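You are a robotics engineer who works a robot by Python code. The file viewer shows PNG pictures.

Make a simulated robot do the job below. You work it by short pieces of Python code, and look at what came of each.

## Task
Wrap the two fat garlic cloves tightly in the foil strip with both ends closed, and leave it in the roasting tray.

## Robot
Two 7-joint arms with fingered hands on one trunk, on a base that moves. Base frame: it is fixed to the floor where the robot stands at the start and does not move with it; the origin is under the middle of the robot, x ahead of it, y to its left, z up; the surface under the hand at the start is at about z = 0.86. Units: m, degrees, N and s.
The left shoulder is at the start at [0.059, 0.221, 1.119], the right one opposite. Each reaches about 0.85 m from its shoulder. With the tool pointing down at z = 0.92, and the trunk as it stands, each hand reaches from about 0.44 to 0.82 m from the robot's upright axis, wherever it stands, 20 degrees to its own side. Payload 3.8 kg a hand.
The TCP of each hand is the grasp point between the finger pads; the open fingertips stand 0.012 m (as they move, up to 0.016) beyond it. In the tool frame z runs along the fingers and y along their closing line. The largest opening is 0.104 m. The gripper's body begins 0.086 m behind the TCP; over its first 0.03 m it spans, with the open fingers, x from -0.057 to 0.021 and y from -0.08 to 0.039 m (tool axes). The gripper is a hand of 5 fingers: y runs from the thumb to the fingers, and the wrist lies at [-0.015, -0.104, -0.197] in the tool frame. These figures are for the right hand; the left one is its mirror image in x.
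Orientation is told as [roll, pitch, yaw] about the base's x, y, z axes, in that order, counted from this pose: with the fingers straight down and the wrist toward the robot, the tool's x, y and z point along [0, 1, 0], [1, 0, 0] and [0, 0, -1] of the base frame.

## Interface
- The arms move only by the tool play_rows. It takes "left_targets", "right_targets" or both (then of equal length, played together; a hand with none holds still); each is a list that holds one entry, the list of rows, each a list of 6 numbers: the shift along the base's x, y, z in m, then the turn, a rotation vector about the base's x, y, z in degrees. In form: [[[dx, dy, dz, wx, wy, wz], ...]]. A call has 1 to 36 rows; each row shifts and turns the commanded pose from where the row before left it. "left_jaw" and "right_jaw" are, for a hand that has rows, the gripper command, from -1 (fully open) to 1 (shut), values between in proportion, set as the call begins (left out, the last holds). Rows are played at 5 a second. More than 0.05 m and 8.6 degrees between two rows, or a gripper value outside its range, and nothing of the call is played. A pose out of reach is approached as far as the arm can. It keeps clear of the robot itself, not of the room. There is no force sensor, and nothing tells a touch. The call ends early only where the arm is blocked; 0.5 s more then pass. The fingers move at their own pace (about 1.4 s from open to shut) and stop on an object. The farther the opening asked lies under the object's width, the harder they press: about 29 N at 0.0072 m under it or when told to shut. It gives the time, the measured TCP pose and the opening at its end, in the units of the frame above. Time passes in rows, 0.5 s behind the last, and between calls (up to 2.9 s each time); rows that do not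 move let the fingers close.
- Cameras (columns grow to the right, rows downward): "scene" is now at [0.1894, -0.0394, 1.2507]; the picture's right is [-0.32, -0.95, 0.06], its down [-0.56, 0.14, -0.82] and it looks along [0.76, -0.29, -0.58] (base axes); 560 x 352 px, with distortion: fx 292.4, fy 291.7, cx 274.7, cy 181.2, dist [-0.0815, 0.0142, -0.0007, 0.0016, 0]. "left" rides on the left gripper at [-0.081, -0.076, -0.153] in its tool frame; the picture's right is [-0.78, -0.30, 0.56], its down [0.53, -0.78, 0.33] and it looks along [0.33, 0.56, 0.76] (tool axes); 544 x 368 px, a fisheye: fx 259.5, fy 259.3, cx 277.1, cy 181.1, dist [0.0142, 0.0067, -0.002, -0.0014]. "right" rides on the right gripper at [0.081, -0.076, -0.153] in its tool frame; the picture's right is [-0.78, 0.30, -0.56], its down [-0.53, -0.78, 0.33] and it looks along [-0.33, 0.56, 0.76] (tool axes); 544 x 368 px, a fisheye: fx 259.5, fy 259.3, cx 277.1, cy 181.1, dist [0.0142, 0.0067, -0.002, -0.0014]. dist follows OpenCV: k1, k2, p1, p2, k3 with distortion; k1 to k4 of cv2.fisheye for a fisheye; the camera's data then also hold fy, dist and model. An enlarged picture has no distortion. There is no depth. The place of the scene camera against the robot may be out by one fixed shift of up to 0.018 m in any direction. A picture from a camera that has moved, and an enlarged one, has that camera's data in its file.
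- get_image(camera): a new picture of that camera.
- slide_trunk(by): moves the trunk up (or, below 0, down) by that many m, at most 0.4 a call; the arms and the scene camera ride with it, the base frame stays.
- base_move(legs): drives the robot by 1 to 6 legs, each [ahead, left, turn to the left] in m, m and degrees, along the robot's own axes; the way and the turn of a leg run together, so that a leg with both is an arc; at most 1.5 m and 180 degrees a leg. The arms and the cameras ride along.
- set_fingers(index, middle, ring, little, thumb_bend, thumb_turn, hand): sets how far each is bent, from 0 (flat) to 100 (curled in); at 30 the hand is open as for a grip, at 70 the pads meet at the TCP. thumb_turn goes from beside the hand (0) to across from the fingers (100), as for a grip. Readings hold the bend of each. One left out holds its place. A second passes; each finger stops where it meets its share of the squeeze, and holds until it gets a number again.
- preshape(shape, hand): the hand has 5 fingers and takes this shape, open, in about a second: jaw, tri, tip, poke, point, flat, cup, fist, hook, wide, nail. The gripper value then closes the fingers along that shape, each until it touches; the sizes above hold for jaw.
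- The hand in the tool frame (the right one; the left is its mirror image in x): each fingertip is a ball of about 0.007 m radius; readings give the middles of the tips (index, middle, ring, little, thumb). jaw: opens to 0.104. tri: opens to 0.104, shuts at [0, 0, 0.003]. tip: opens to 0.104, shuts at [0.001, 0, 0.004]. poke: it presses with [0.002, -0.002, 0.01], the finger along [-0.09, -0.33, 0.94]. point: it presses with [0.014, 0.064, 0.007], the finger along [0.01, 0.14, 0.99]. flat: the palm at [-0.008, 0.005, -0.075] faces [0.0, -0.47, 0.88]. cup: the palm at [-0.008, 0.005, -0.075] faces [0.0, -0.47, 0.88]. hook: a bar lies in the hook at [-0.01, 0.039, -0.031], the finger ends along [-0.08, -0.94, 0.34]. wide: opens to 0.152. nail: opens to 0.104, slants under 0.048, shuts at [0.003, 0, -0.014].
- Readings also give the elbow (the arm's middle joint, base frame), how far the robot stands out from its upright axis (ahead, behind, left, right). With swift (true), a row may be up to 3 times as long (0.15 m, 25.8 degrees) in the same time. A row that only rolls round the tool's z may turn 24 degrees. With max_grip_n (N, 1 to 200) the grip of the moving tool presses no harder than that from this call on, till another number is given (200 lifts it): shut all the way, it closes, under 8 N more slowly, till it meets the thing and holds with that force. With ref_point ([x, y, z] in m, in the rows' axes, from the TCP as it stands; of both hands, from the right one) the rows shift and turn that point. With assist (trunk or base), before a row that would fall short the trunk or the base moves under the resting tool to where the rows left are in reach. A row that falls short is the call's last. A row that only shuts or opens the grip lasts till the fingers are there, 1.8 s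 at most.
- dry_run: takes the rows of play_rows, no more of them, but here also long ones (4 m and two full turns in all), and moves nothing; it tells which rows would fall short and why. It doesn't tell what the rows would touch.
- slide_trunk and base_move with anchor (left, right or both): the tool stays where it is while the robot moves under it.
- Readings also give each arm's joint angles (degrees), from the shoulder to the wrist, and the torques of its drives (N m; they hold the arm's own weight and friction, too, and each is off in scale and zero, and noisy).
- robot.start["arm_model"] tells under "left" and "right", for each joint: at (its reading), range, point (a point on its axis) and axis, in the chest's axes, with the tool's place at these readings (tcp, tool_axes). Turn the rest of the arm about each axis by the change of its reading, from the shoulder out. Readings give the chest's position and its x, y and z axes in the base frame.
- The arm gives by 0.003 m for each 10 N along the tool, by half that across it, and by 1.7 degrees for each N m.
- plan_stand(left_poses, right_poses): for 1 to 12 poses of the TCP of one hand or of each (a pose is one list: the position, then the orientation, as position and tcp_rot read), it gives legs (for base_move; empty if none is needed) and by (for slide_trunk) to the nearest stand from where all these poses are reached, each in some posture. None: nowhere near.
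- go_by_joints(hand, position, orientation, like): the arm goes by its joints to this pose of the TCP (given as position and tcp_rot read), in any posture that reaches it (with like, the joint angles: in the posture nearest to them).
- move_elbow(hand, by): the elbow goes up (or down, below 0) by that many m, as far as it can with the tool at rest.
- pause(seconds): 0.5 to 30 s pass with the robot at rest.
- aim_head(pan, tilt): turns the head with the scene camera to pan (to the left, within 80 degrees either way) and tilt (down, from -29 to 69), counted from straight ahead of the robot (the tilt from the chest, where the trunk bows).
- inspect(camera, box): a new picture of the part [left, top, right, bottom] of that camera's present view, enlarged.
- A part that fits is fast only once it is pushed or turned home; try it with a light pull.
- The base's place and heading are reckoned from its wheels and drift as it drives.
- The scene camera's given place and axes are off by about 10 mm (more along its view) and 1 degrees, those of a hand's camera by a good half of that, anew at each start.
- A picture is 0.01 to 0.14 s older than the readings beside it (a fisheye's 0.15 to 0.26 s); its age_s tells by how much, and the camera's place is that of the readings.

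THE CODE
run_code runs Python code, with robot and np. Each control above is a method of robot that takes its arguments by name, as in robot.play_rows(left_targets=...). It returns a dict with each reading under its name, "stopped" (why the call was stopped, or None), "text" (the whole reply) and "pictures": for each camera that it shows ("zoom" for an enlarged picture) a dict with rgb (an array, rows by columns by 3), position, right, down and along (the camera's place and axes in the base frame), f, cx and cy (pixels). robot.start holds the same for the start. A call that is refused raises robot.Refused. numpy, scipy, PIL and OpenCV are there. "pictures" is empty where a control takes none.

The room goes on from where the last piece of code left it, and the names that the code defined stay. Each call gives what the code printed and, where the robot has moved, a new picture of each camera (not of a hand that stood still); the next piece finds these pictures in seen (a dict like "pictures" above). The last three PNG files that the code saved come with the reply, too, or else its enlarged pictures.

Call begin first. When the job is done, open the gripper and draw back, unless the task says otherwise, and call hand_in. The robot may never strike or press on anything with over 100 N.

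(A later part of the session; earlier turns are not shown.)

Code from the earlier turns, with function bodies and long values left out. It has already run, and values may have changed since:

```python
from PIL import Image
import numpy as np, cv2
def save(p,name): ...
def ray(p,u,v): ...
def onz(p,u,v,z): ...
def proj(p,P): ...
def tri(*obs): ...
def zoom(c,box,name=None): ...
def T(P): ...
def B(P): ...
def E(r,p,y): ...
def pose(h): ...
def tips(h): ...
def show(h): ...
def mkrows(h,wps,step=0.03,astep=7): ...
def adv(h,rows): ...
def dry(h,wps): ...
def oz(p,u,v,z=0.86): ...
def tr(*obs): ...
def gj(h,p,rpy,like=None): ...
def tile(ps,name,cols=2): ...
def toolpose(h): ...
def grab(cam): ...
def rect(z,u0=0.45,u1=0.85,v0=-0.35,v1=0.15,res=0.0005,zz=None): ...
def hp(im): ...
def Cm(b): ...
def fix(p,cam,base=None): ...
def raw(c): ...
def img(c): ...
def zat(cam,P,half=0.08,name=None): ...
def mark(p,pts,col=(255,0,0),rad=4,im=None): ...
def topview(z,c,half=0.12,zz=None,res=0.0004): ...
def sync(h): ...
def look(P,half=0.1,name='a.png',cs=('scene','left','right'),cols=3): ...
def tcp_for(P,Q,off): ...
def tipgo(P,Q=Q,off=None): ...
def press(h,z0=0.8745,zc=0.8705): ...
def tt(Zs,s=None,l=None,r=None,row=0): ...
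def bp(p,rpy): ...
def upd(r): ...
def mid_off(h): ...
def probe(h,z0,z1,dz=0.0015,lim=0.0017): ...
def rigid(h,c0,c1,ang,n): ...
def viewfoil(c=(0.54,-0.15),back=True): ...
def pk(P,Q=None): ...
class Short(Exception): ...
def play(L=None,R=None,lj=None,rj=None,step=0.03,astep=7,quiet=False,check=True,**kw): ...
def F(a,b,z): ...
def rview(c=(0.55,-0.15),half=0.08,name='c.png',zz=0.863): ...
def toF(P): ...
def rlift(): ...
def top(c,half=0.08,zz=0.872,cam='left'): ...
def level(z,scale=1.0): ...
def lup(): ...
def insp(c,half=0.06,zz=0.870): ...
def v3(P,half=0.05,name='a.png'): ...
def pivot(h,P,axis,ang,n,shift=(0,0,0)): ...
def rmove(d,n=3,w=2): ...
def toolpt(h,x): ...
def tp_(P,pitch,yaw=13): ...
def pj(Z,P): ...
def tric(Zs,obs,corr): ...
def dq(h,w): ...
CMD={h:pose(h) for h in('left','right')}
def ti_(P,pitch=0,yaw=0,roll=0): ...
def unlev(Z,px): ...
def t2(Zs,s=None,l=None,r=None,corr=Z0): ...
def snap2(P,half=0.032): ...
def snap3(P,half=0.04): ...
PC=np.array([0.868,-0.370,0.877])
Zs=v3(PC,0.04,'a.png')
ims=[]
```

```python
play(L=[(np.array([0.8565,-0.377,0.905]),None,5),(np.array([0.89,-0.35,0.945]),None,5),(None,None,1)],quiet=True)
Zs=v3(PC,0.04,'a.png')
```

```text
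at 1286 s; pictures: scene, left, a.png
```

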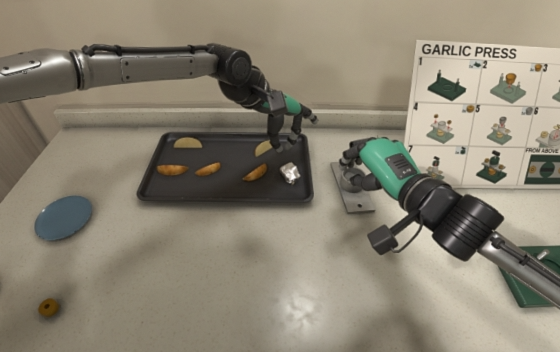

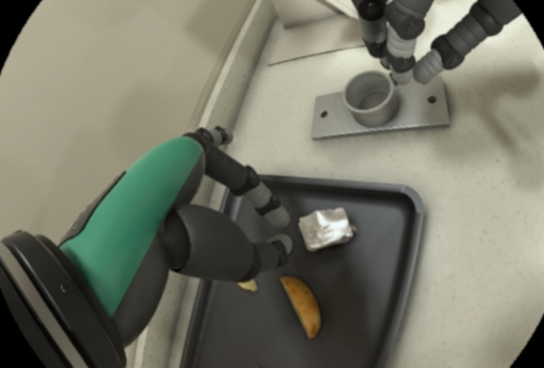

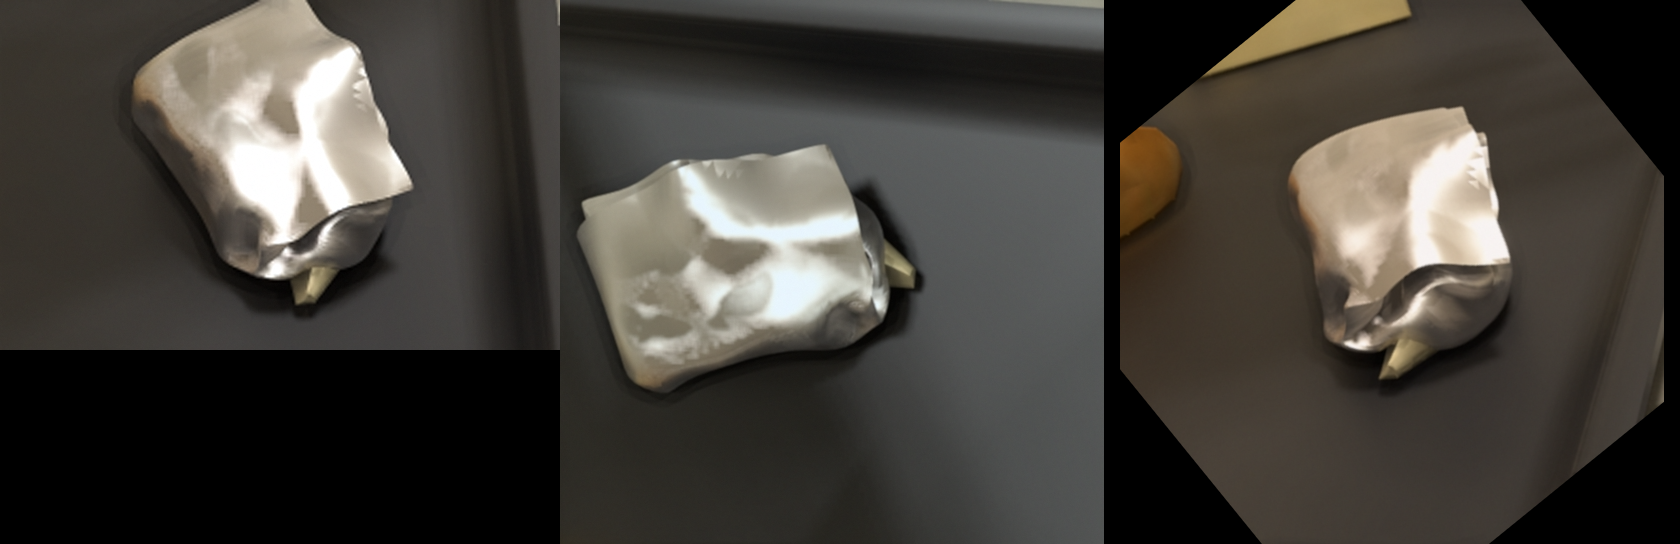

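```python
for nm,s_,l_,r_ in [('point',(304,304),(913,280),(1386,378)),('root',(322,268),(886,258),(1414,340)),('tabRR',(412,187),(827,145),(1508,263)),('rearleft',(272,278),(883,318),(1350,350)),('FL',(135,95),(650,385),(1292,178))]:
    print(nm,t2(Zs,s=s_,l=l_,r=r_))
play(L=[(np.array([0.89,-0.33,0.97]),None),(None,None,6)],lj=0.9,quiet=True)
for P,Q in [((0.94,-0.30,0.935),E(0,-30,-78)),((0.93,-0.29,0.935),E(0,-35,-85))]:
    print(dq('left',[(np.array(P),Q)]))
```

```text
point (array([ 0.8566, -0.3713,  0.8618]), np.float64(1.6))
root (array([ 0.8606, -0.3741,  0.8658]), np.float64(1.5))
tabRR (array([ 0.8701, -0.3881,  0.8748]), np.float64(1.6))
rearleft (array([ 0.8589, -0.365 ,  0.8649]), np.float64(2.7))
FL (array([ 0.8897, -0.3442,  0.876 ]), np.float64(1.7))
left hand would fall short: row 2 (row 2: the arm is stretched; short by 0.008 m and 4.0 degrees; the last pose is in reach with the trunk moved by -0.15 m; with assist the robot looks for a place from which the rows are in reach)
left hand would fall short: row 2 (row 2: the arm is stretched; short by 0.014 m and 9.0 degrees; the last pose is in reach with the trunk moved by -0.15 m; with assist the robot looks for a place from which the rows are in reach)
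at 1288 s; pictures: scene, left
```

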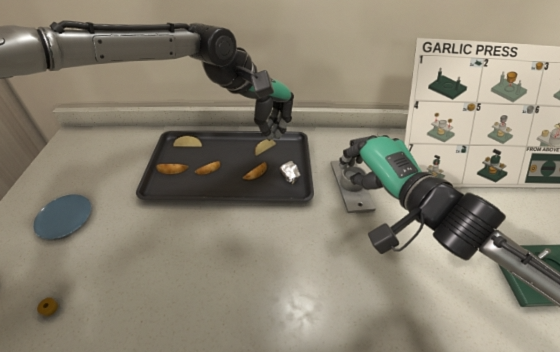

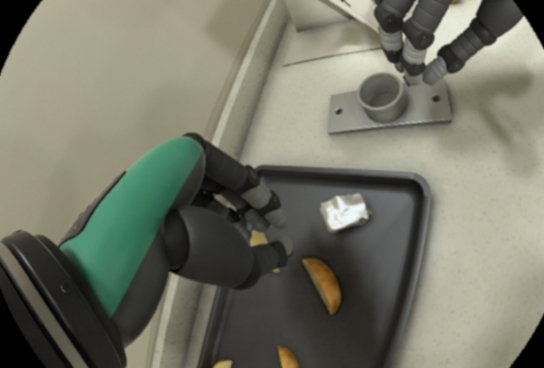

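```python
play(L=[(np.array([0.915,-0.29,0.94]),E(0,-32,-76))],R=[(np.array([0.77,-0.44,0.985]),E(0,-25,10))],quiet=True)
r=upd(robot.preshape(shape='point',hand='right'))
r=upd(robot.pause(seconds=1.5))
CMD['right']=pose('right')
play(R=[ti_((0.83,-0.385,0.93),-8,-5),ti_((0.830,-0.373,0.885),-4,-10),ti_((0.832,-0.373,0.874),-4,-10)+(4,),(None,None,1)])
print(tips('right')[0])
PP=np.array([0.855,-0.373,0.875])
Zs=v3(PP,0.035,'a.png')
print(T(np.array(Zs['left']['position'])))
Image.fromarray(level(Zs['left'])).resize((900,900),Image.LANCZOS).save('l.png')
```

```text
right [ 0.769  -0.3745  0.8702] [  0.1  -3.6 -10. ] gap 0.0 bend [29.0, 100.0, 100.0, 100.0, 99.0, 87.0] elbow [ 0.452 -0.623  0.983] q [32.9, 17.3, -49.8, 103.5, -1.9, -88.5, 60.0] t 1295.2
   err [0.0007 0.0009 0.0005] [0.2 0.4 0. ]
[ 0.8337 -0.3717  0.8747]
[ 0.798  -0.1745  1.0296]
at 1295 s; pictures: scene, right, left, a.png, l.png
```

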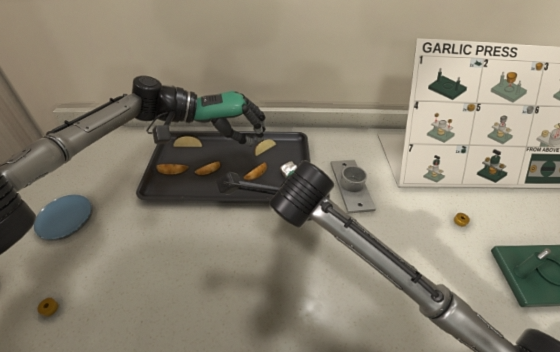

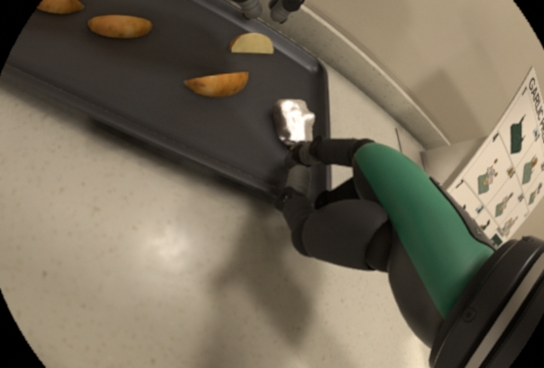

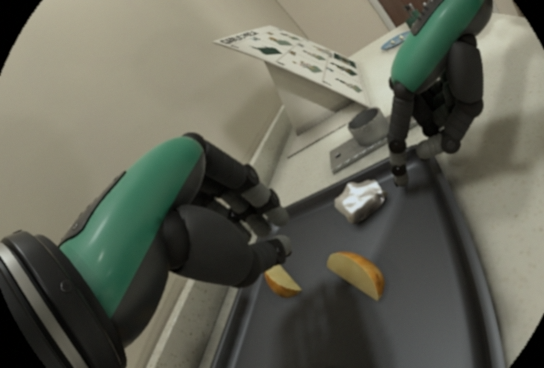

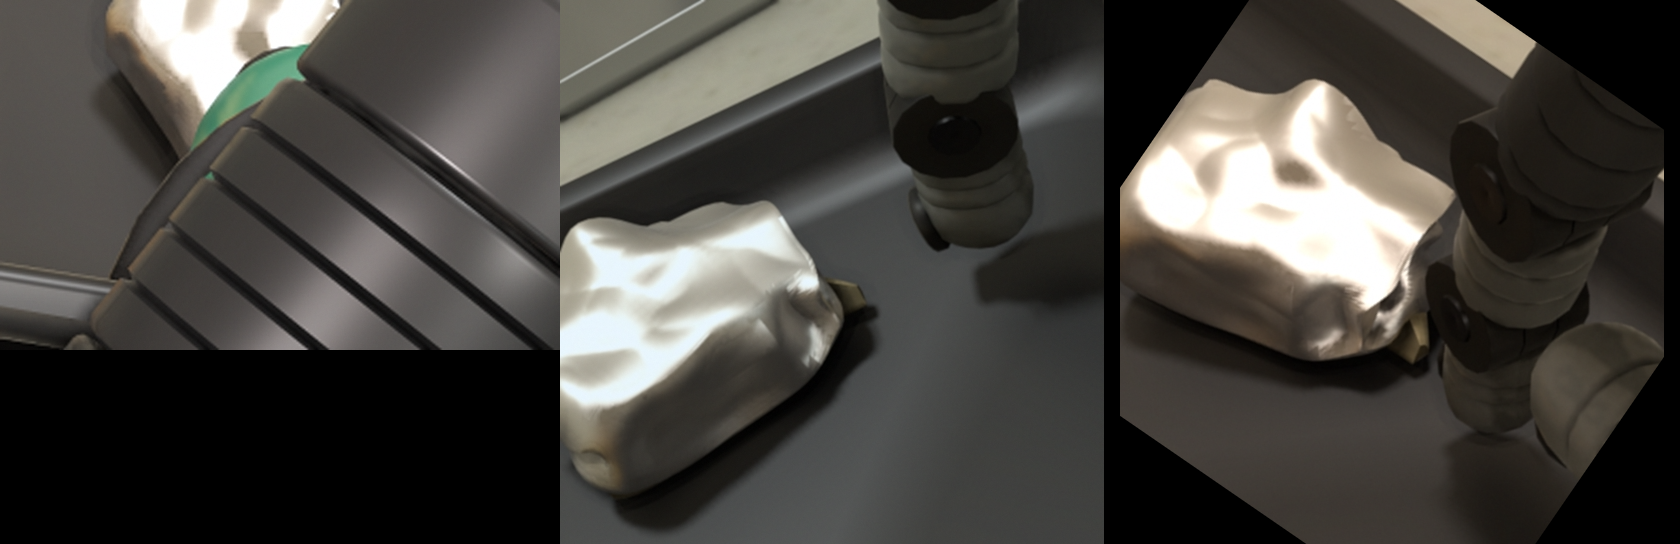

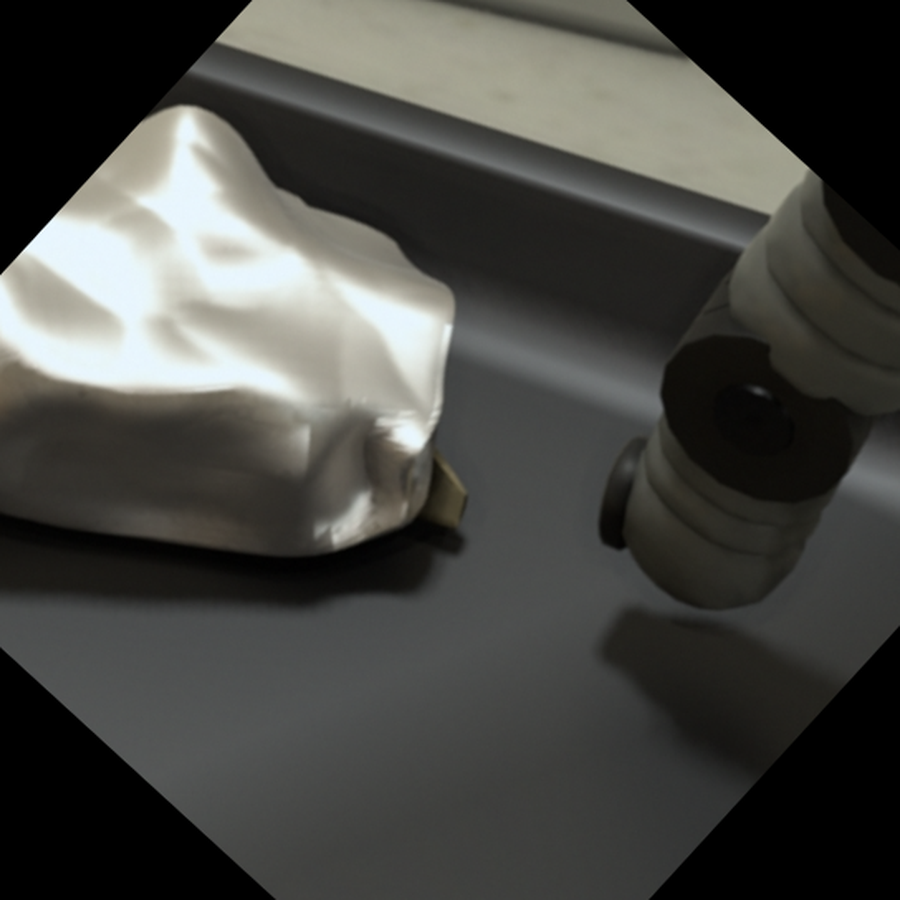

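```python
ims=[]
def snapL(P,half=0.025):
    return level(zat('left',P,half))[70:470]
print(dq('right',[ti_((0.835,-0.372,0.8715),5,-10)]))
play(R=[ti_((0.835,-0.372,0.8712),4,-10)+(5,)],quiet=True)
for u_ in (0.839,0.841,0.843,0.845,0.847,0.838):
    play(R=[ti_((u_,-0.3725,0.8708),4,-10)+(2,),(None,None,1)],quiet=True)
    print(tips('right')[0]); ims.append(snapL(np.array([0.855,-0.373,0.872])))
Image.fromarray(np.vstack([np.hstack(ims[:3]),np.hstack(ims[3:])])).save('b.png')
```

```text
every row is in reach
[ 0.8403 -0.3723  0.8717]
[ 0.8423 -0.3721  0.8718]
[ 0.8438 -0.3729  0.8721]
[ 0.8464 -0.3725  0.8738]
[ 0.8475 -0.3734  0.8723]
[ 0.8378 -0.3724  0.8723]
at 1301 s; pictures: scene, right, b.png
```

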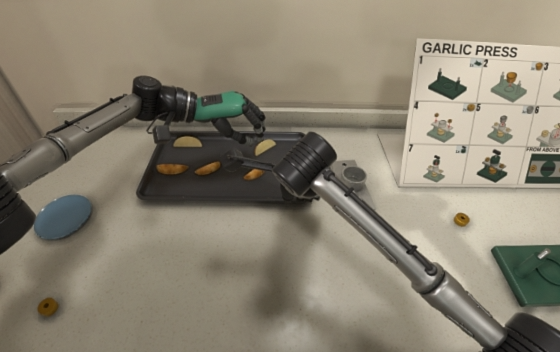

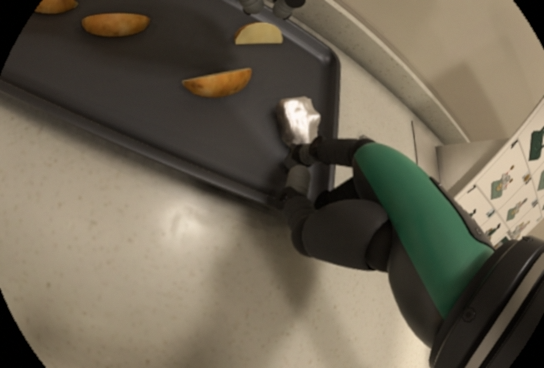

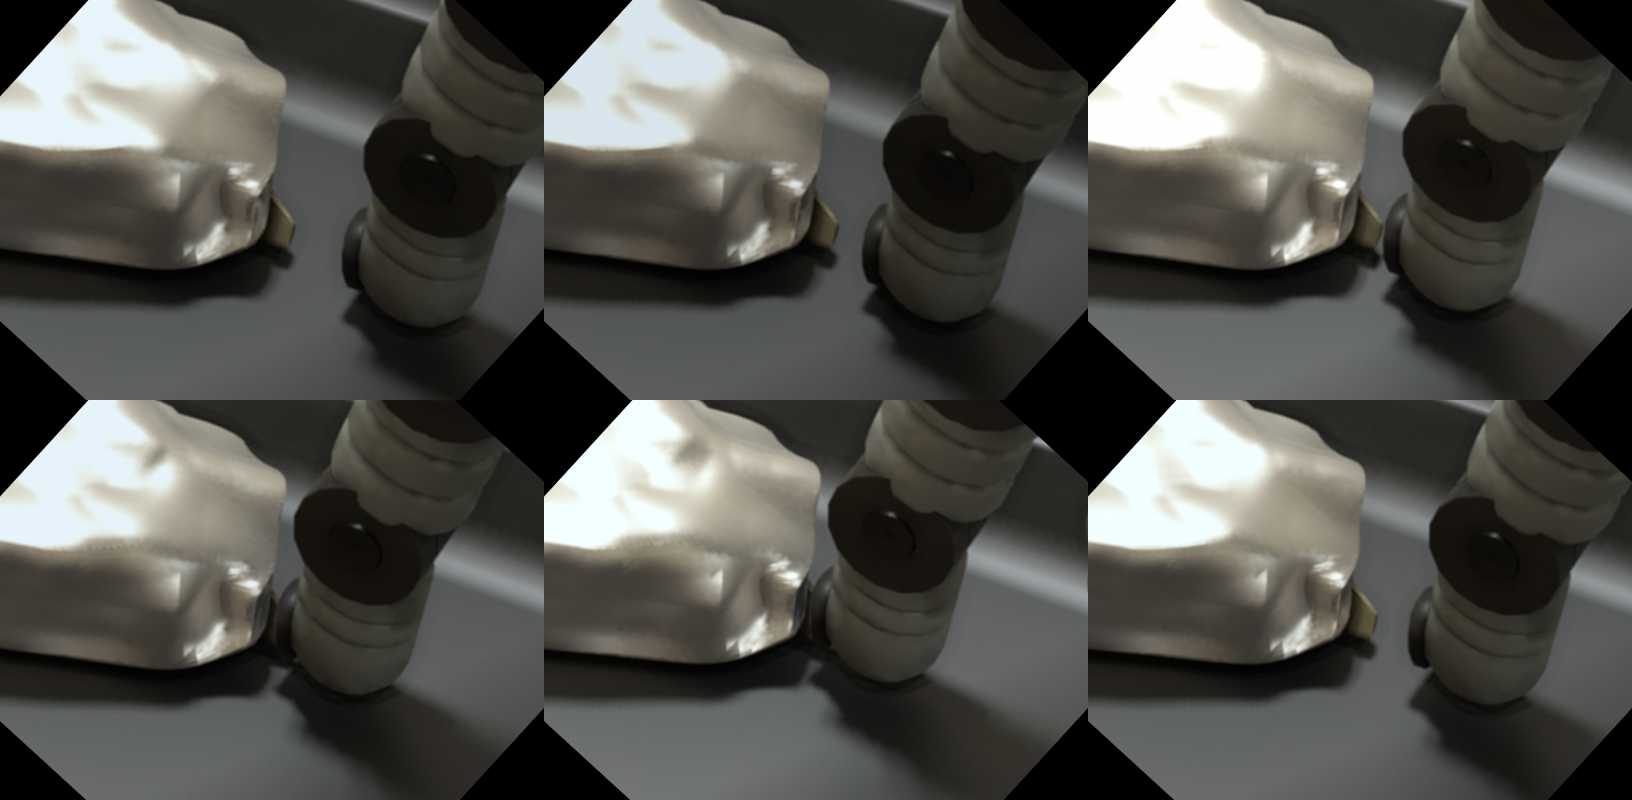

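```python
play(R=[ti_((0.835,-0.375,0.90),0,-10),ti_((0.82,-0.42,0.96),-15,5)],quiet=True)
r=upd(robot.preshape(shape='jaw',hand='right'))
CMD['right']=pose('right')
play(R=[(np.array([0.79,-0.47,0.985]),E(0,-15,45)),(np.array([0.82,-0.475,0.96]),E(0,-20,62)),(None,None,2)],rj=0.9,quiet=True)
QL=E(0,-10,-52)
play(L=[(np.array([0.914,-0.33,0.945]),QL),(np.array([0.914,-0.352,0.925]),None),(np.array([0.914,-0.352,0.90]),None,5),(None,None,1)])
print(tips('left'))
Zs=v3(np.array([0.87,-0.365,0.877]),0.06,'a.png')
```

```text
left [ 0.9111 -0.3538  0.8995] [ -0.1 -10.1 -51.8] gap 0.0057 bend [68.0, 68.0, 68.0, 68.0, 68.0, 100.0] elbow [ 0.578 -0.056  1.174] q [85.4, 16.9, -104.0, 56.5, 112.5, -26.7, -26.4] t 1309.0
   err [-0.0029 -0.0018 -0.0005] [-0.1  0.   0.2]
[[ 0.9133 -0.3662  0.8973]
 [ 0.9263 -0.3547  0.8977]
 [ 0.9394 -0.3449  0.9011]
 [ 0.9512 -0.3352  0.913 ]
 [ 0.9053 -0.3454  0.8947]]
at 1309 s; pictures: scene, right, left, a.png
```

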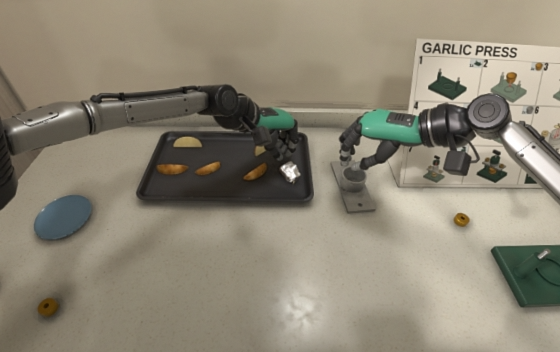

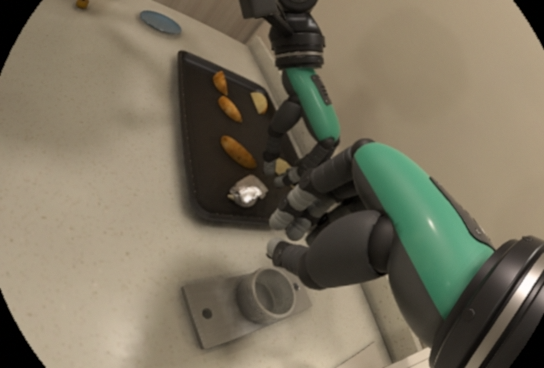

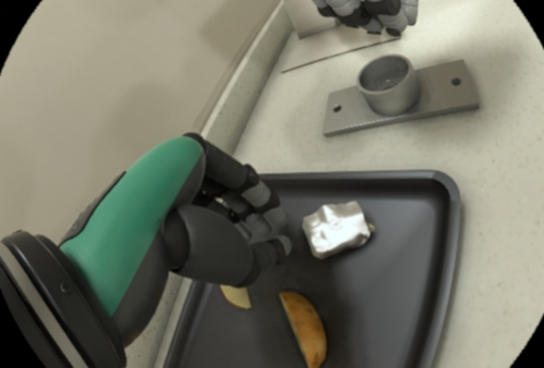

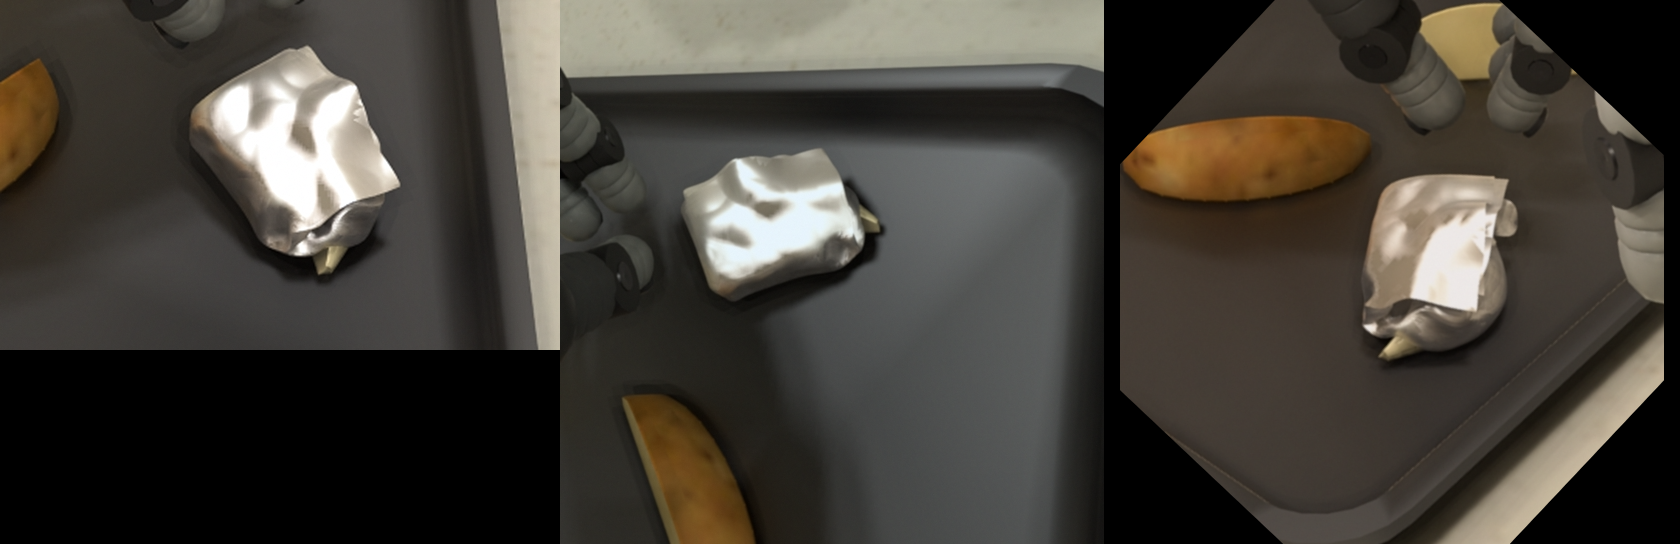

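```python
play(L=[(np.array([0.915,-0.359,0.895]),None,3),(np.array([0.915,-0.359,0.880]),None,4),(np.array([0.903,-0.359,0.880]),None,5),(np.array([0.872,-0.359,0.880]),E(0,-10,-62),14),(None,None,1)])
print(tips('left')[[0,4]])
Zs=v3(np.array([0.83,-0.365,0.875]),0.05,'a.png')
```

```text
left [ 0.8709 -0.3591  0.8785] [  0.1 -10.  -61.9] gap 0.0057 bend [68.0, 68.0, 68.0, 68.0, 68.0, 100.0] elbow [ 0.571 -0.043  1.161] q [81.9, 20.3, -101.3, 62.3, 116.0, -28.9, -38.9] t 1314.6
   err [-0.0011 -0.0001 -0.0015] [ 0.  -0.1  0.1]
[[ 0.8709 -0.3716  0.8763]
 [ 0.8666 -0.3498  0.8738]]
at 1315 s; pictures: scene, left, a.png
```

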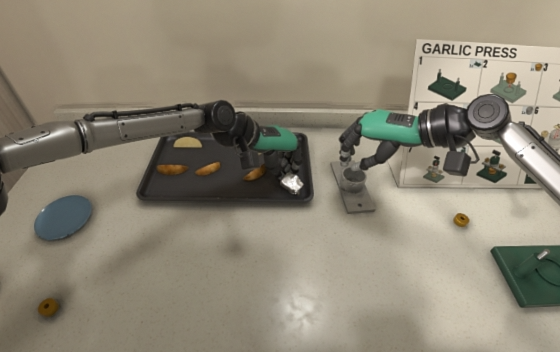

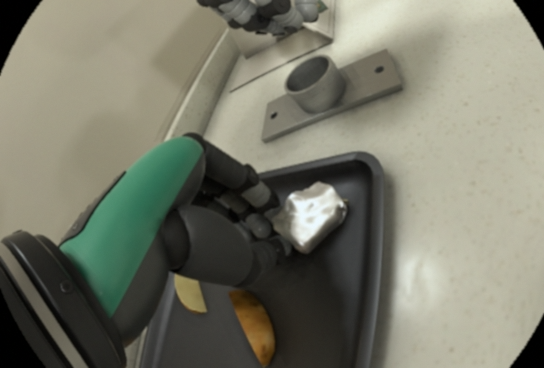

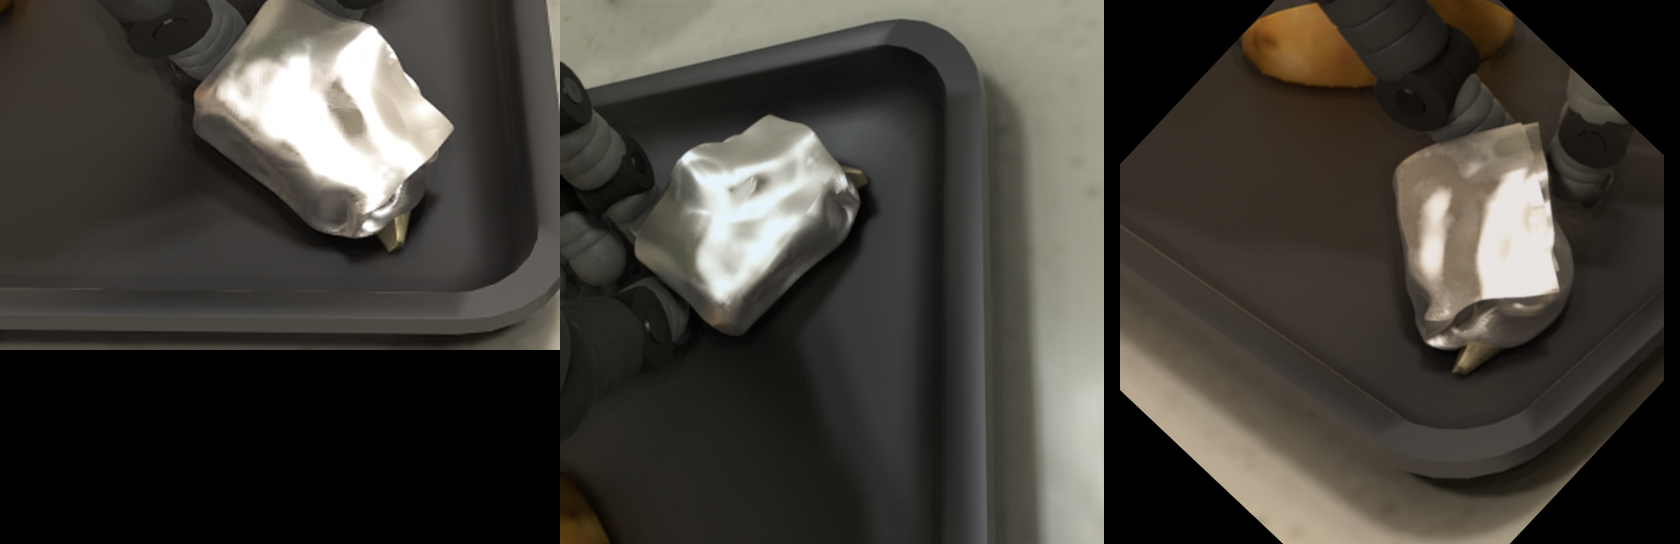

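```python
for nm,s_,l_,r_ in [('point',(392,248),(866,180),(1458,372)),('tabRR',(453,128),(770,116),(1558,292)),('rearleft',(362,236),(853,222),(1432,346)),('FL',(196,110),(728,322),(1396,175)),('bump',(377,28),(686,150),(1545,190))]:
    print(nm,t2(Zs,s=s_,l=l_,r=r_))
print('rim inner',oz(Zs['left'],947-560,200,0.878),'outer',oz(Zs['left'],985-560,200,0.878),'floor edge',oz(Zs['left'],915-560,250,0.865))
play(L=[(np.array([0.877,-0.359,0.881]),None,2),(np.array([0.877,-0.359,0.915]),None,5),(np.array([0.85,-0.365,0.915]),E(0,0,-40),6),(None,None,1)])
print(tips('left'))
Zs=v3(np.array([0.84,-0.368,0.885]),0.05,'a.png')
```

```text
point (array([ 0.8235, -0.3846,  0.8635]), np.float64(0.5))
tabRR (array([ 0.8406, -0.3956,  0.8785]), np.float64(0.4))
rearleft (array([ 0.8257, -0.3767,  0.8635]), np.float64(2.2))
FL (array([ 0.8435, -0.3478,  0.8792]), np.float64(0.4))
bump (array([ 0.8529, -0.3821,  0.8903]), np.float64(1.9))
rim inner [ 0.8002 -0.3722  0.878 ] outer [ 0.7934 -0.3718  0.878 ] floor edge [ 0.8109 -0.3675  0.865 ]
left [ 0.8498 -0.3656  0.9131] [  0.2  -0.2 -40. ] gap 0.0057 bend [68.0, 68.0, 68.0, 68.0, 68.0, 100.0] elbow [ 0.585 -0.066  1.263] q [103.7, 14.2, -125.5, 76.6, 89.5, -26.0, 28.8] t 1317.8
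   err [-0.0002 -0.0006 -0.0019] [ 0.  -0.3  0. ]
[[ 0.8541 -0.3769  0.909 ]
 [ 0.8645 -0.363   0.9097]
 [ 0.8758 -0.3511  0.913 ]
 [ 0.8868 -0.3406  0.9249]
 [ 0.8418 -0.3581  0.9102]]
at 1318 s; pictures: scene, left, a.png
```

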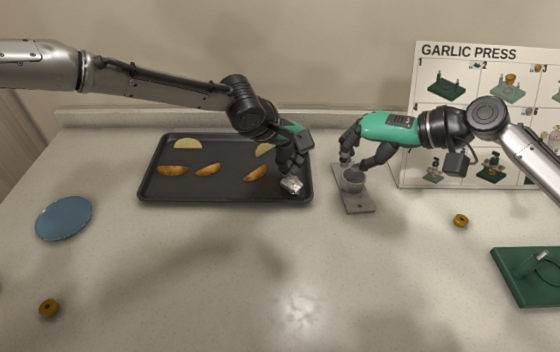

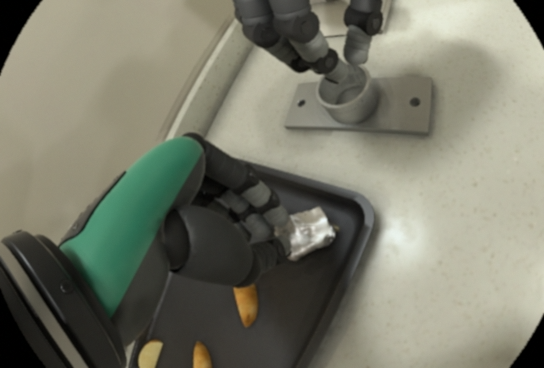

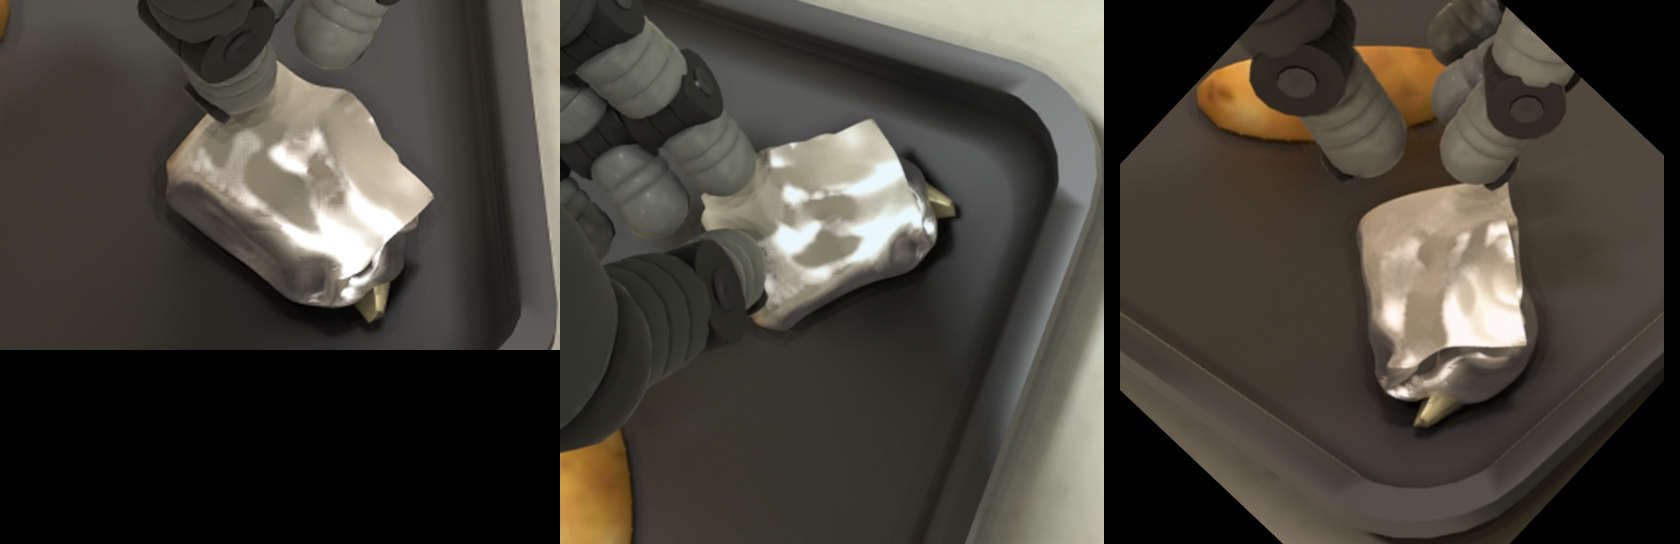

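```python
play(L=[(np.array([0.846,-0.3695,0.905]),None,3),(np.array([0.846,-0.3695,0.8955]),None,4),(None,None,1)])
print(tips('left')[[0,1,4]])
play(L=[(np.array([0.847,-0.359,0.8955]),E(0,0,-68),14),(None,None,1)])
print(tips('left')[[0,1,4]])
Zs=v3(np.array([0.835,-0.365,0.878]),0.05,'a.png')
```

```text
left [ 0.844  -0.3697  0.8928] [  0.1   0.  -40. ] gap 0.0057 bend [68.0, 68.0, 68.0, 68.0, 68.0, 100.0] elbow [ 0.584 -0.066  1.241] q [99.3, 14.3, -122.6, 75.6, 83.7, -27.2, 31.1] t 1319.4
   err [-0.002  -0.0002 -0.0027] [ 0.1 -0.1 -0. ]
[[ 0.8483 -0.381   0.8887]
 [ 0.8587 -0.3671  0.8893]
 [ 0.836  -0.3622  0.8899]]
left [ 0.8462 -0.3585  0.8931] [  0.3  -0.2 -67.8] gap 0.0063 bend [68.0, 68.0, 68.0, 68.0, 68.0, 100.0] elbow [ 0.58  -0.054  1.182] q [85.8, 18.2, -101.9, 63.4, 109.8, -40.4, -33.8] t 1322.7
   err [-0.0008  0.0005 -0.0024] [-0.1 -0.4  0.2]
[[ 0.8448 -0.3705  0.889 ]
 [ 0.8604 -0.3631  0.8897]
 [ 0.8427 -0.3482  0.8902]]
at 1323 s; pictures: scene, left, a.png
```

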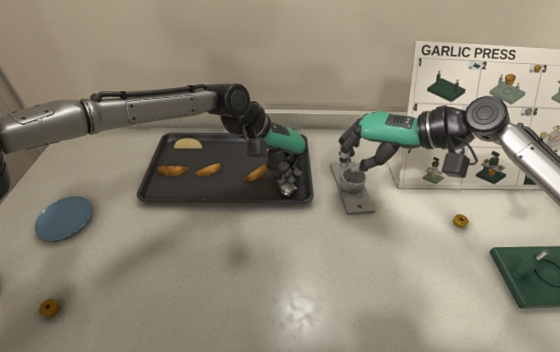

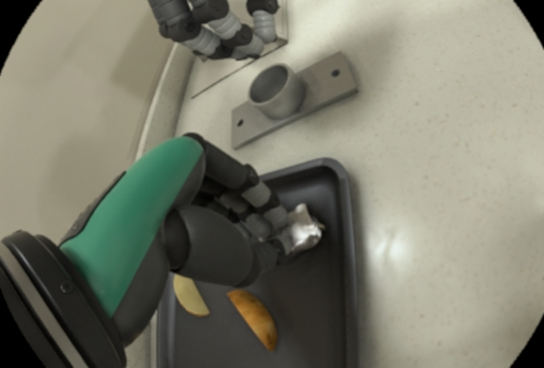

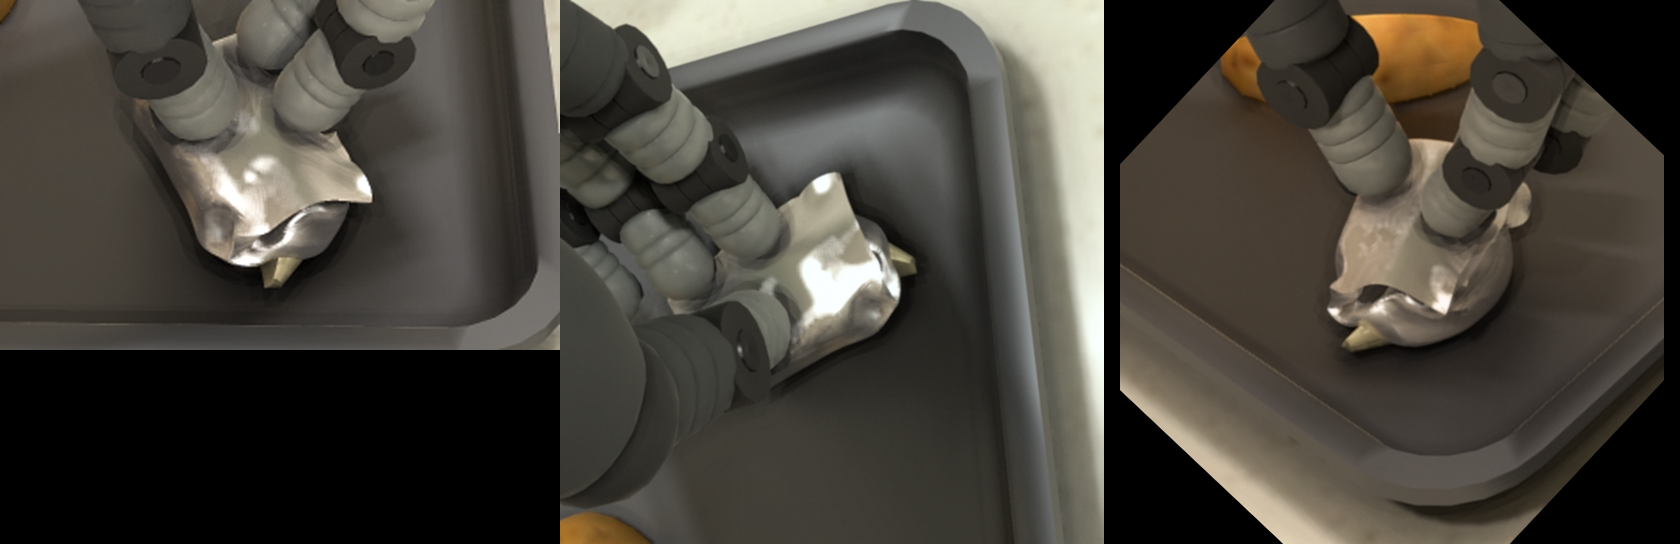

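```python
ims=[]
def snapLR(P,half=0.03):
    a=zat('left',P,half)['rgb'][50:490]; b=level(zat('right',P,half))[50:490]
    return np.vstack([a,b])
PW=np.array([0.818,-0.366,0.872])
for u_ in (0.841,0.837,0.833):
    play(L=[(np.array([u_,-0.359,0.897]),None,4),(None,None,1)],quiet=True)
    print(tips('left')[[0,4]]); ims.append(snapLR(PW))
Image.fromarray(np.hstack(ims)).save('b.png')
```

```text
[[ 0.8387 -0.3709  0.8909]
 [ 0.8365 -0.3504  0.8924]]
[[ 0.8366 -0.3706  0.8915]
 [ 0.8337 -0.3489  0.8916]]
[[ 0.8312 -0.3715  0.8916]
 [ 0.8283 -0.3498  0.8917]]
at 1326 s; pictures: scene, left, b.png
```

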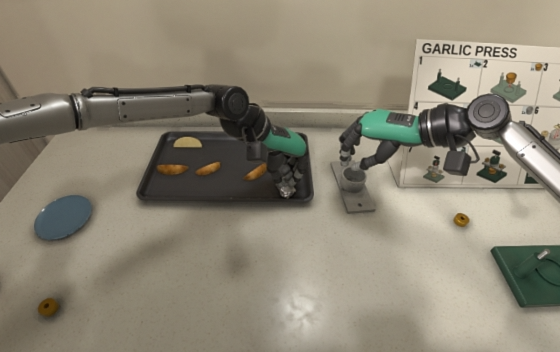

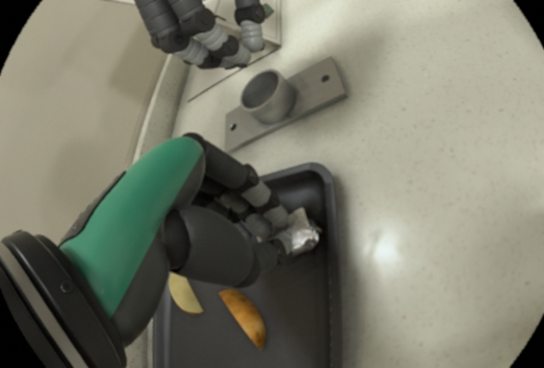

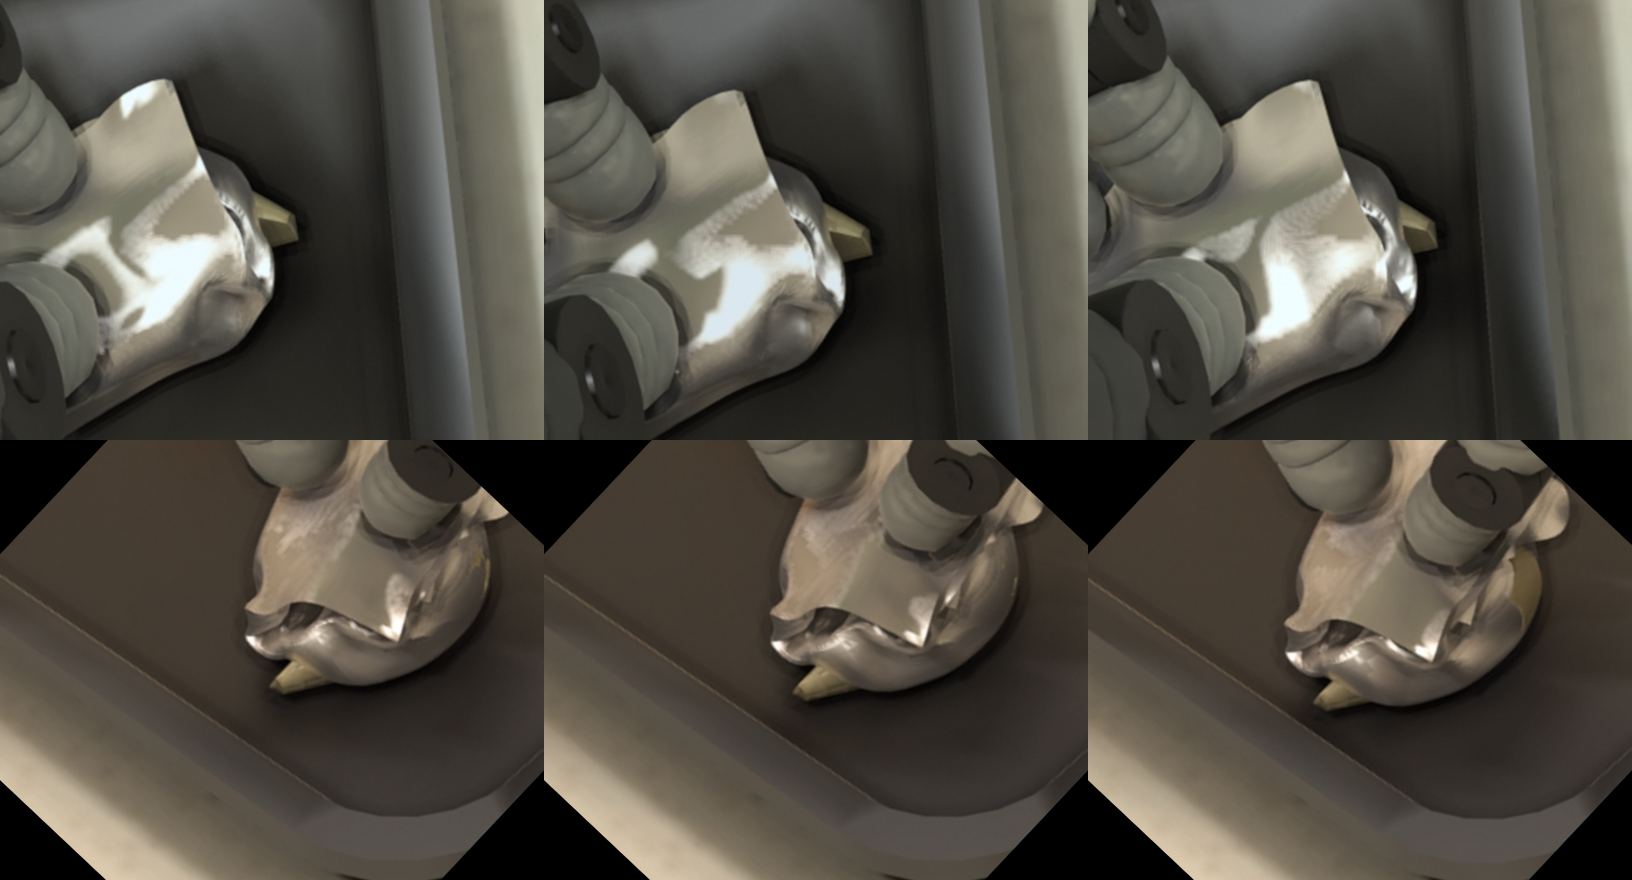

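```python
ims=[]
ims.append(snapLR(PW+np.array([0.01,0,0]),0.035))
play(L=[(np.array([0.838,-0.359,0.897]),None,4),(None,None,1)],quiet=True)
ims.append(snapLR(PW+np.array([0.01,0,0]),0.035))
play(L=[(np.array([0.838,-0.359,0.912]),None,4),(np.array([0.865,-0.35,0.925]),None,4),(None,None,1)],quiet=True)
ims.append(snapLR(PW+np.array([0.01,0,0]),0.035))
Image.fromarray(np.hstack(ims)).save('b.png')
```

```text
at 1329 s; pictures: scene, left, b.png
```

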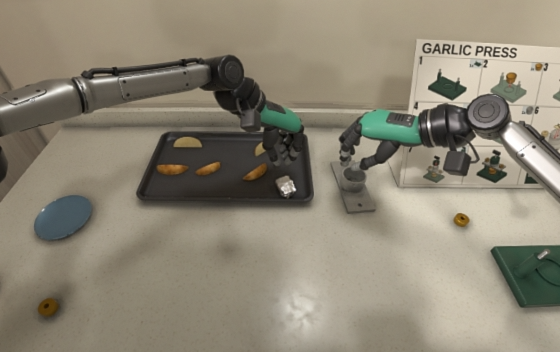

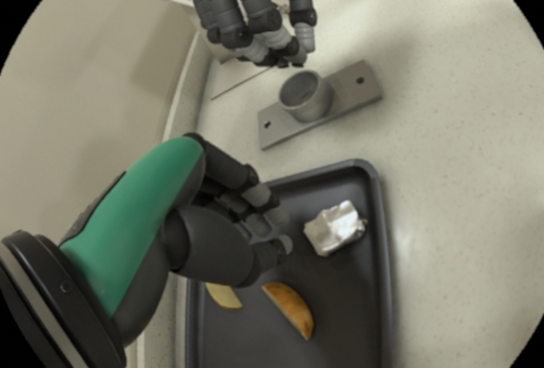

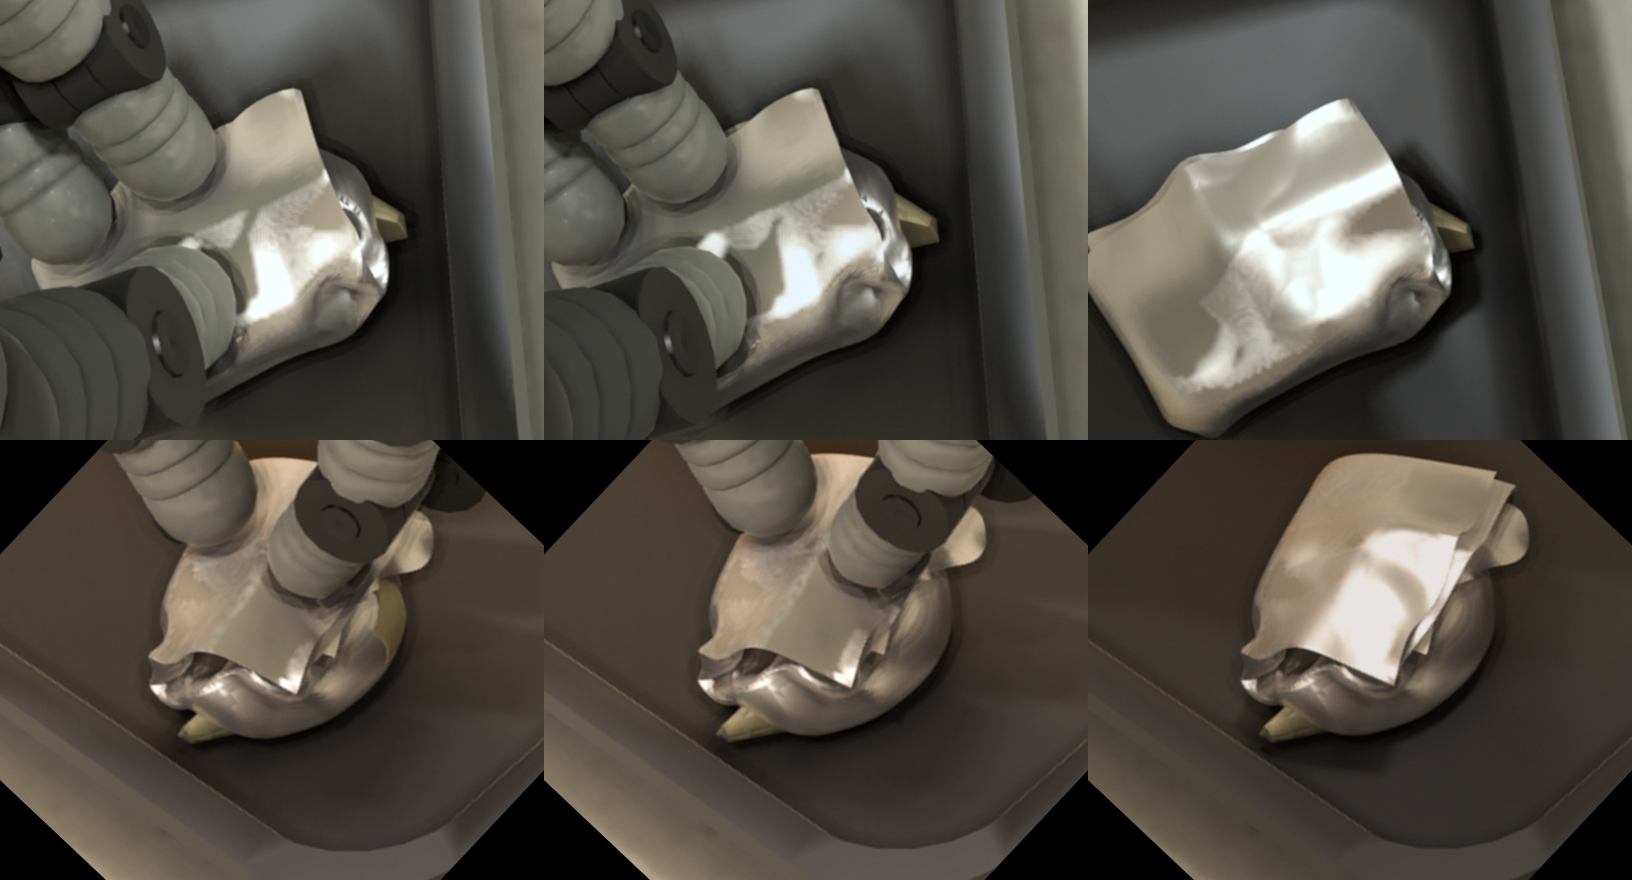

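```python
play(L=[(np.array([0.85,-0.35,0.96]),None)],quiet=True)
r=upd(robot.preshape(shape='poke',hand='left'))
r=upd(robot.pause(seconds=1.5))
CMD['left']=pose('left'); print(r['left_fingertips'], r['left_bend'])
offl=np.array(r['left_fingertips'][0])
def tl_(P,pitch=0,yaw=-65,roll=0):
    Q=E(roll,pitch,yaw); return (tcp_for(np.array(P),Q,offl),Q)
play(L=[tl_((0.832,-0.362,0.905),-10,-65),(None,None,1)])
print(tips('left'))
Zs=v3(np.array([0.825,-0.365,0.882]),0.04,'a.png')
```

```text
[[-0.0021, 0.0006, 0.0032], [0.0092, -0.0039, -0.047], [0.0251, -0.0063, -0.0553], [0.038, -0.0079, -0.0617], [-0.0063, -0.0031, -0.0411]] [71.0, 93.0, 95.0, 96.0, 100.0, 100.0]
left [ 0.8346 -0.361   0.9075] [  0.   -9.8 -65.1] gap 0.0 bend [71.0, 93.0, 95.0, 96.0, 100.0, 100.0] elbow [ 0.565 -0.009  1.178] q [85.1, 26.8, -101.1, 75.9, 108.4, -29.7, -30.3] t 1334.1
   err [ 0.0012 -0.0009 -0.0005] [ 0.2  0.1 -0.1]
[[ 0.8332 -0.3629  0.9044]
 [ 0.838  -0.3464  0.9532]
 [ 0.8508 -0.3363  0.9609]
 [ 0.8614 -0.3284  0.967 ]
 [ 0.8247 -0.3545  0.9475]]
at 1334 s; pictures: scene, left, a.png
```

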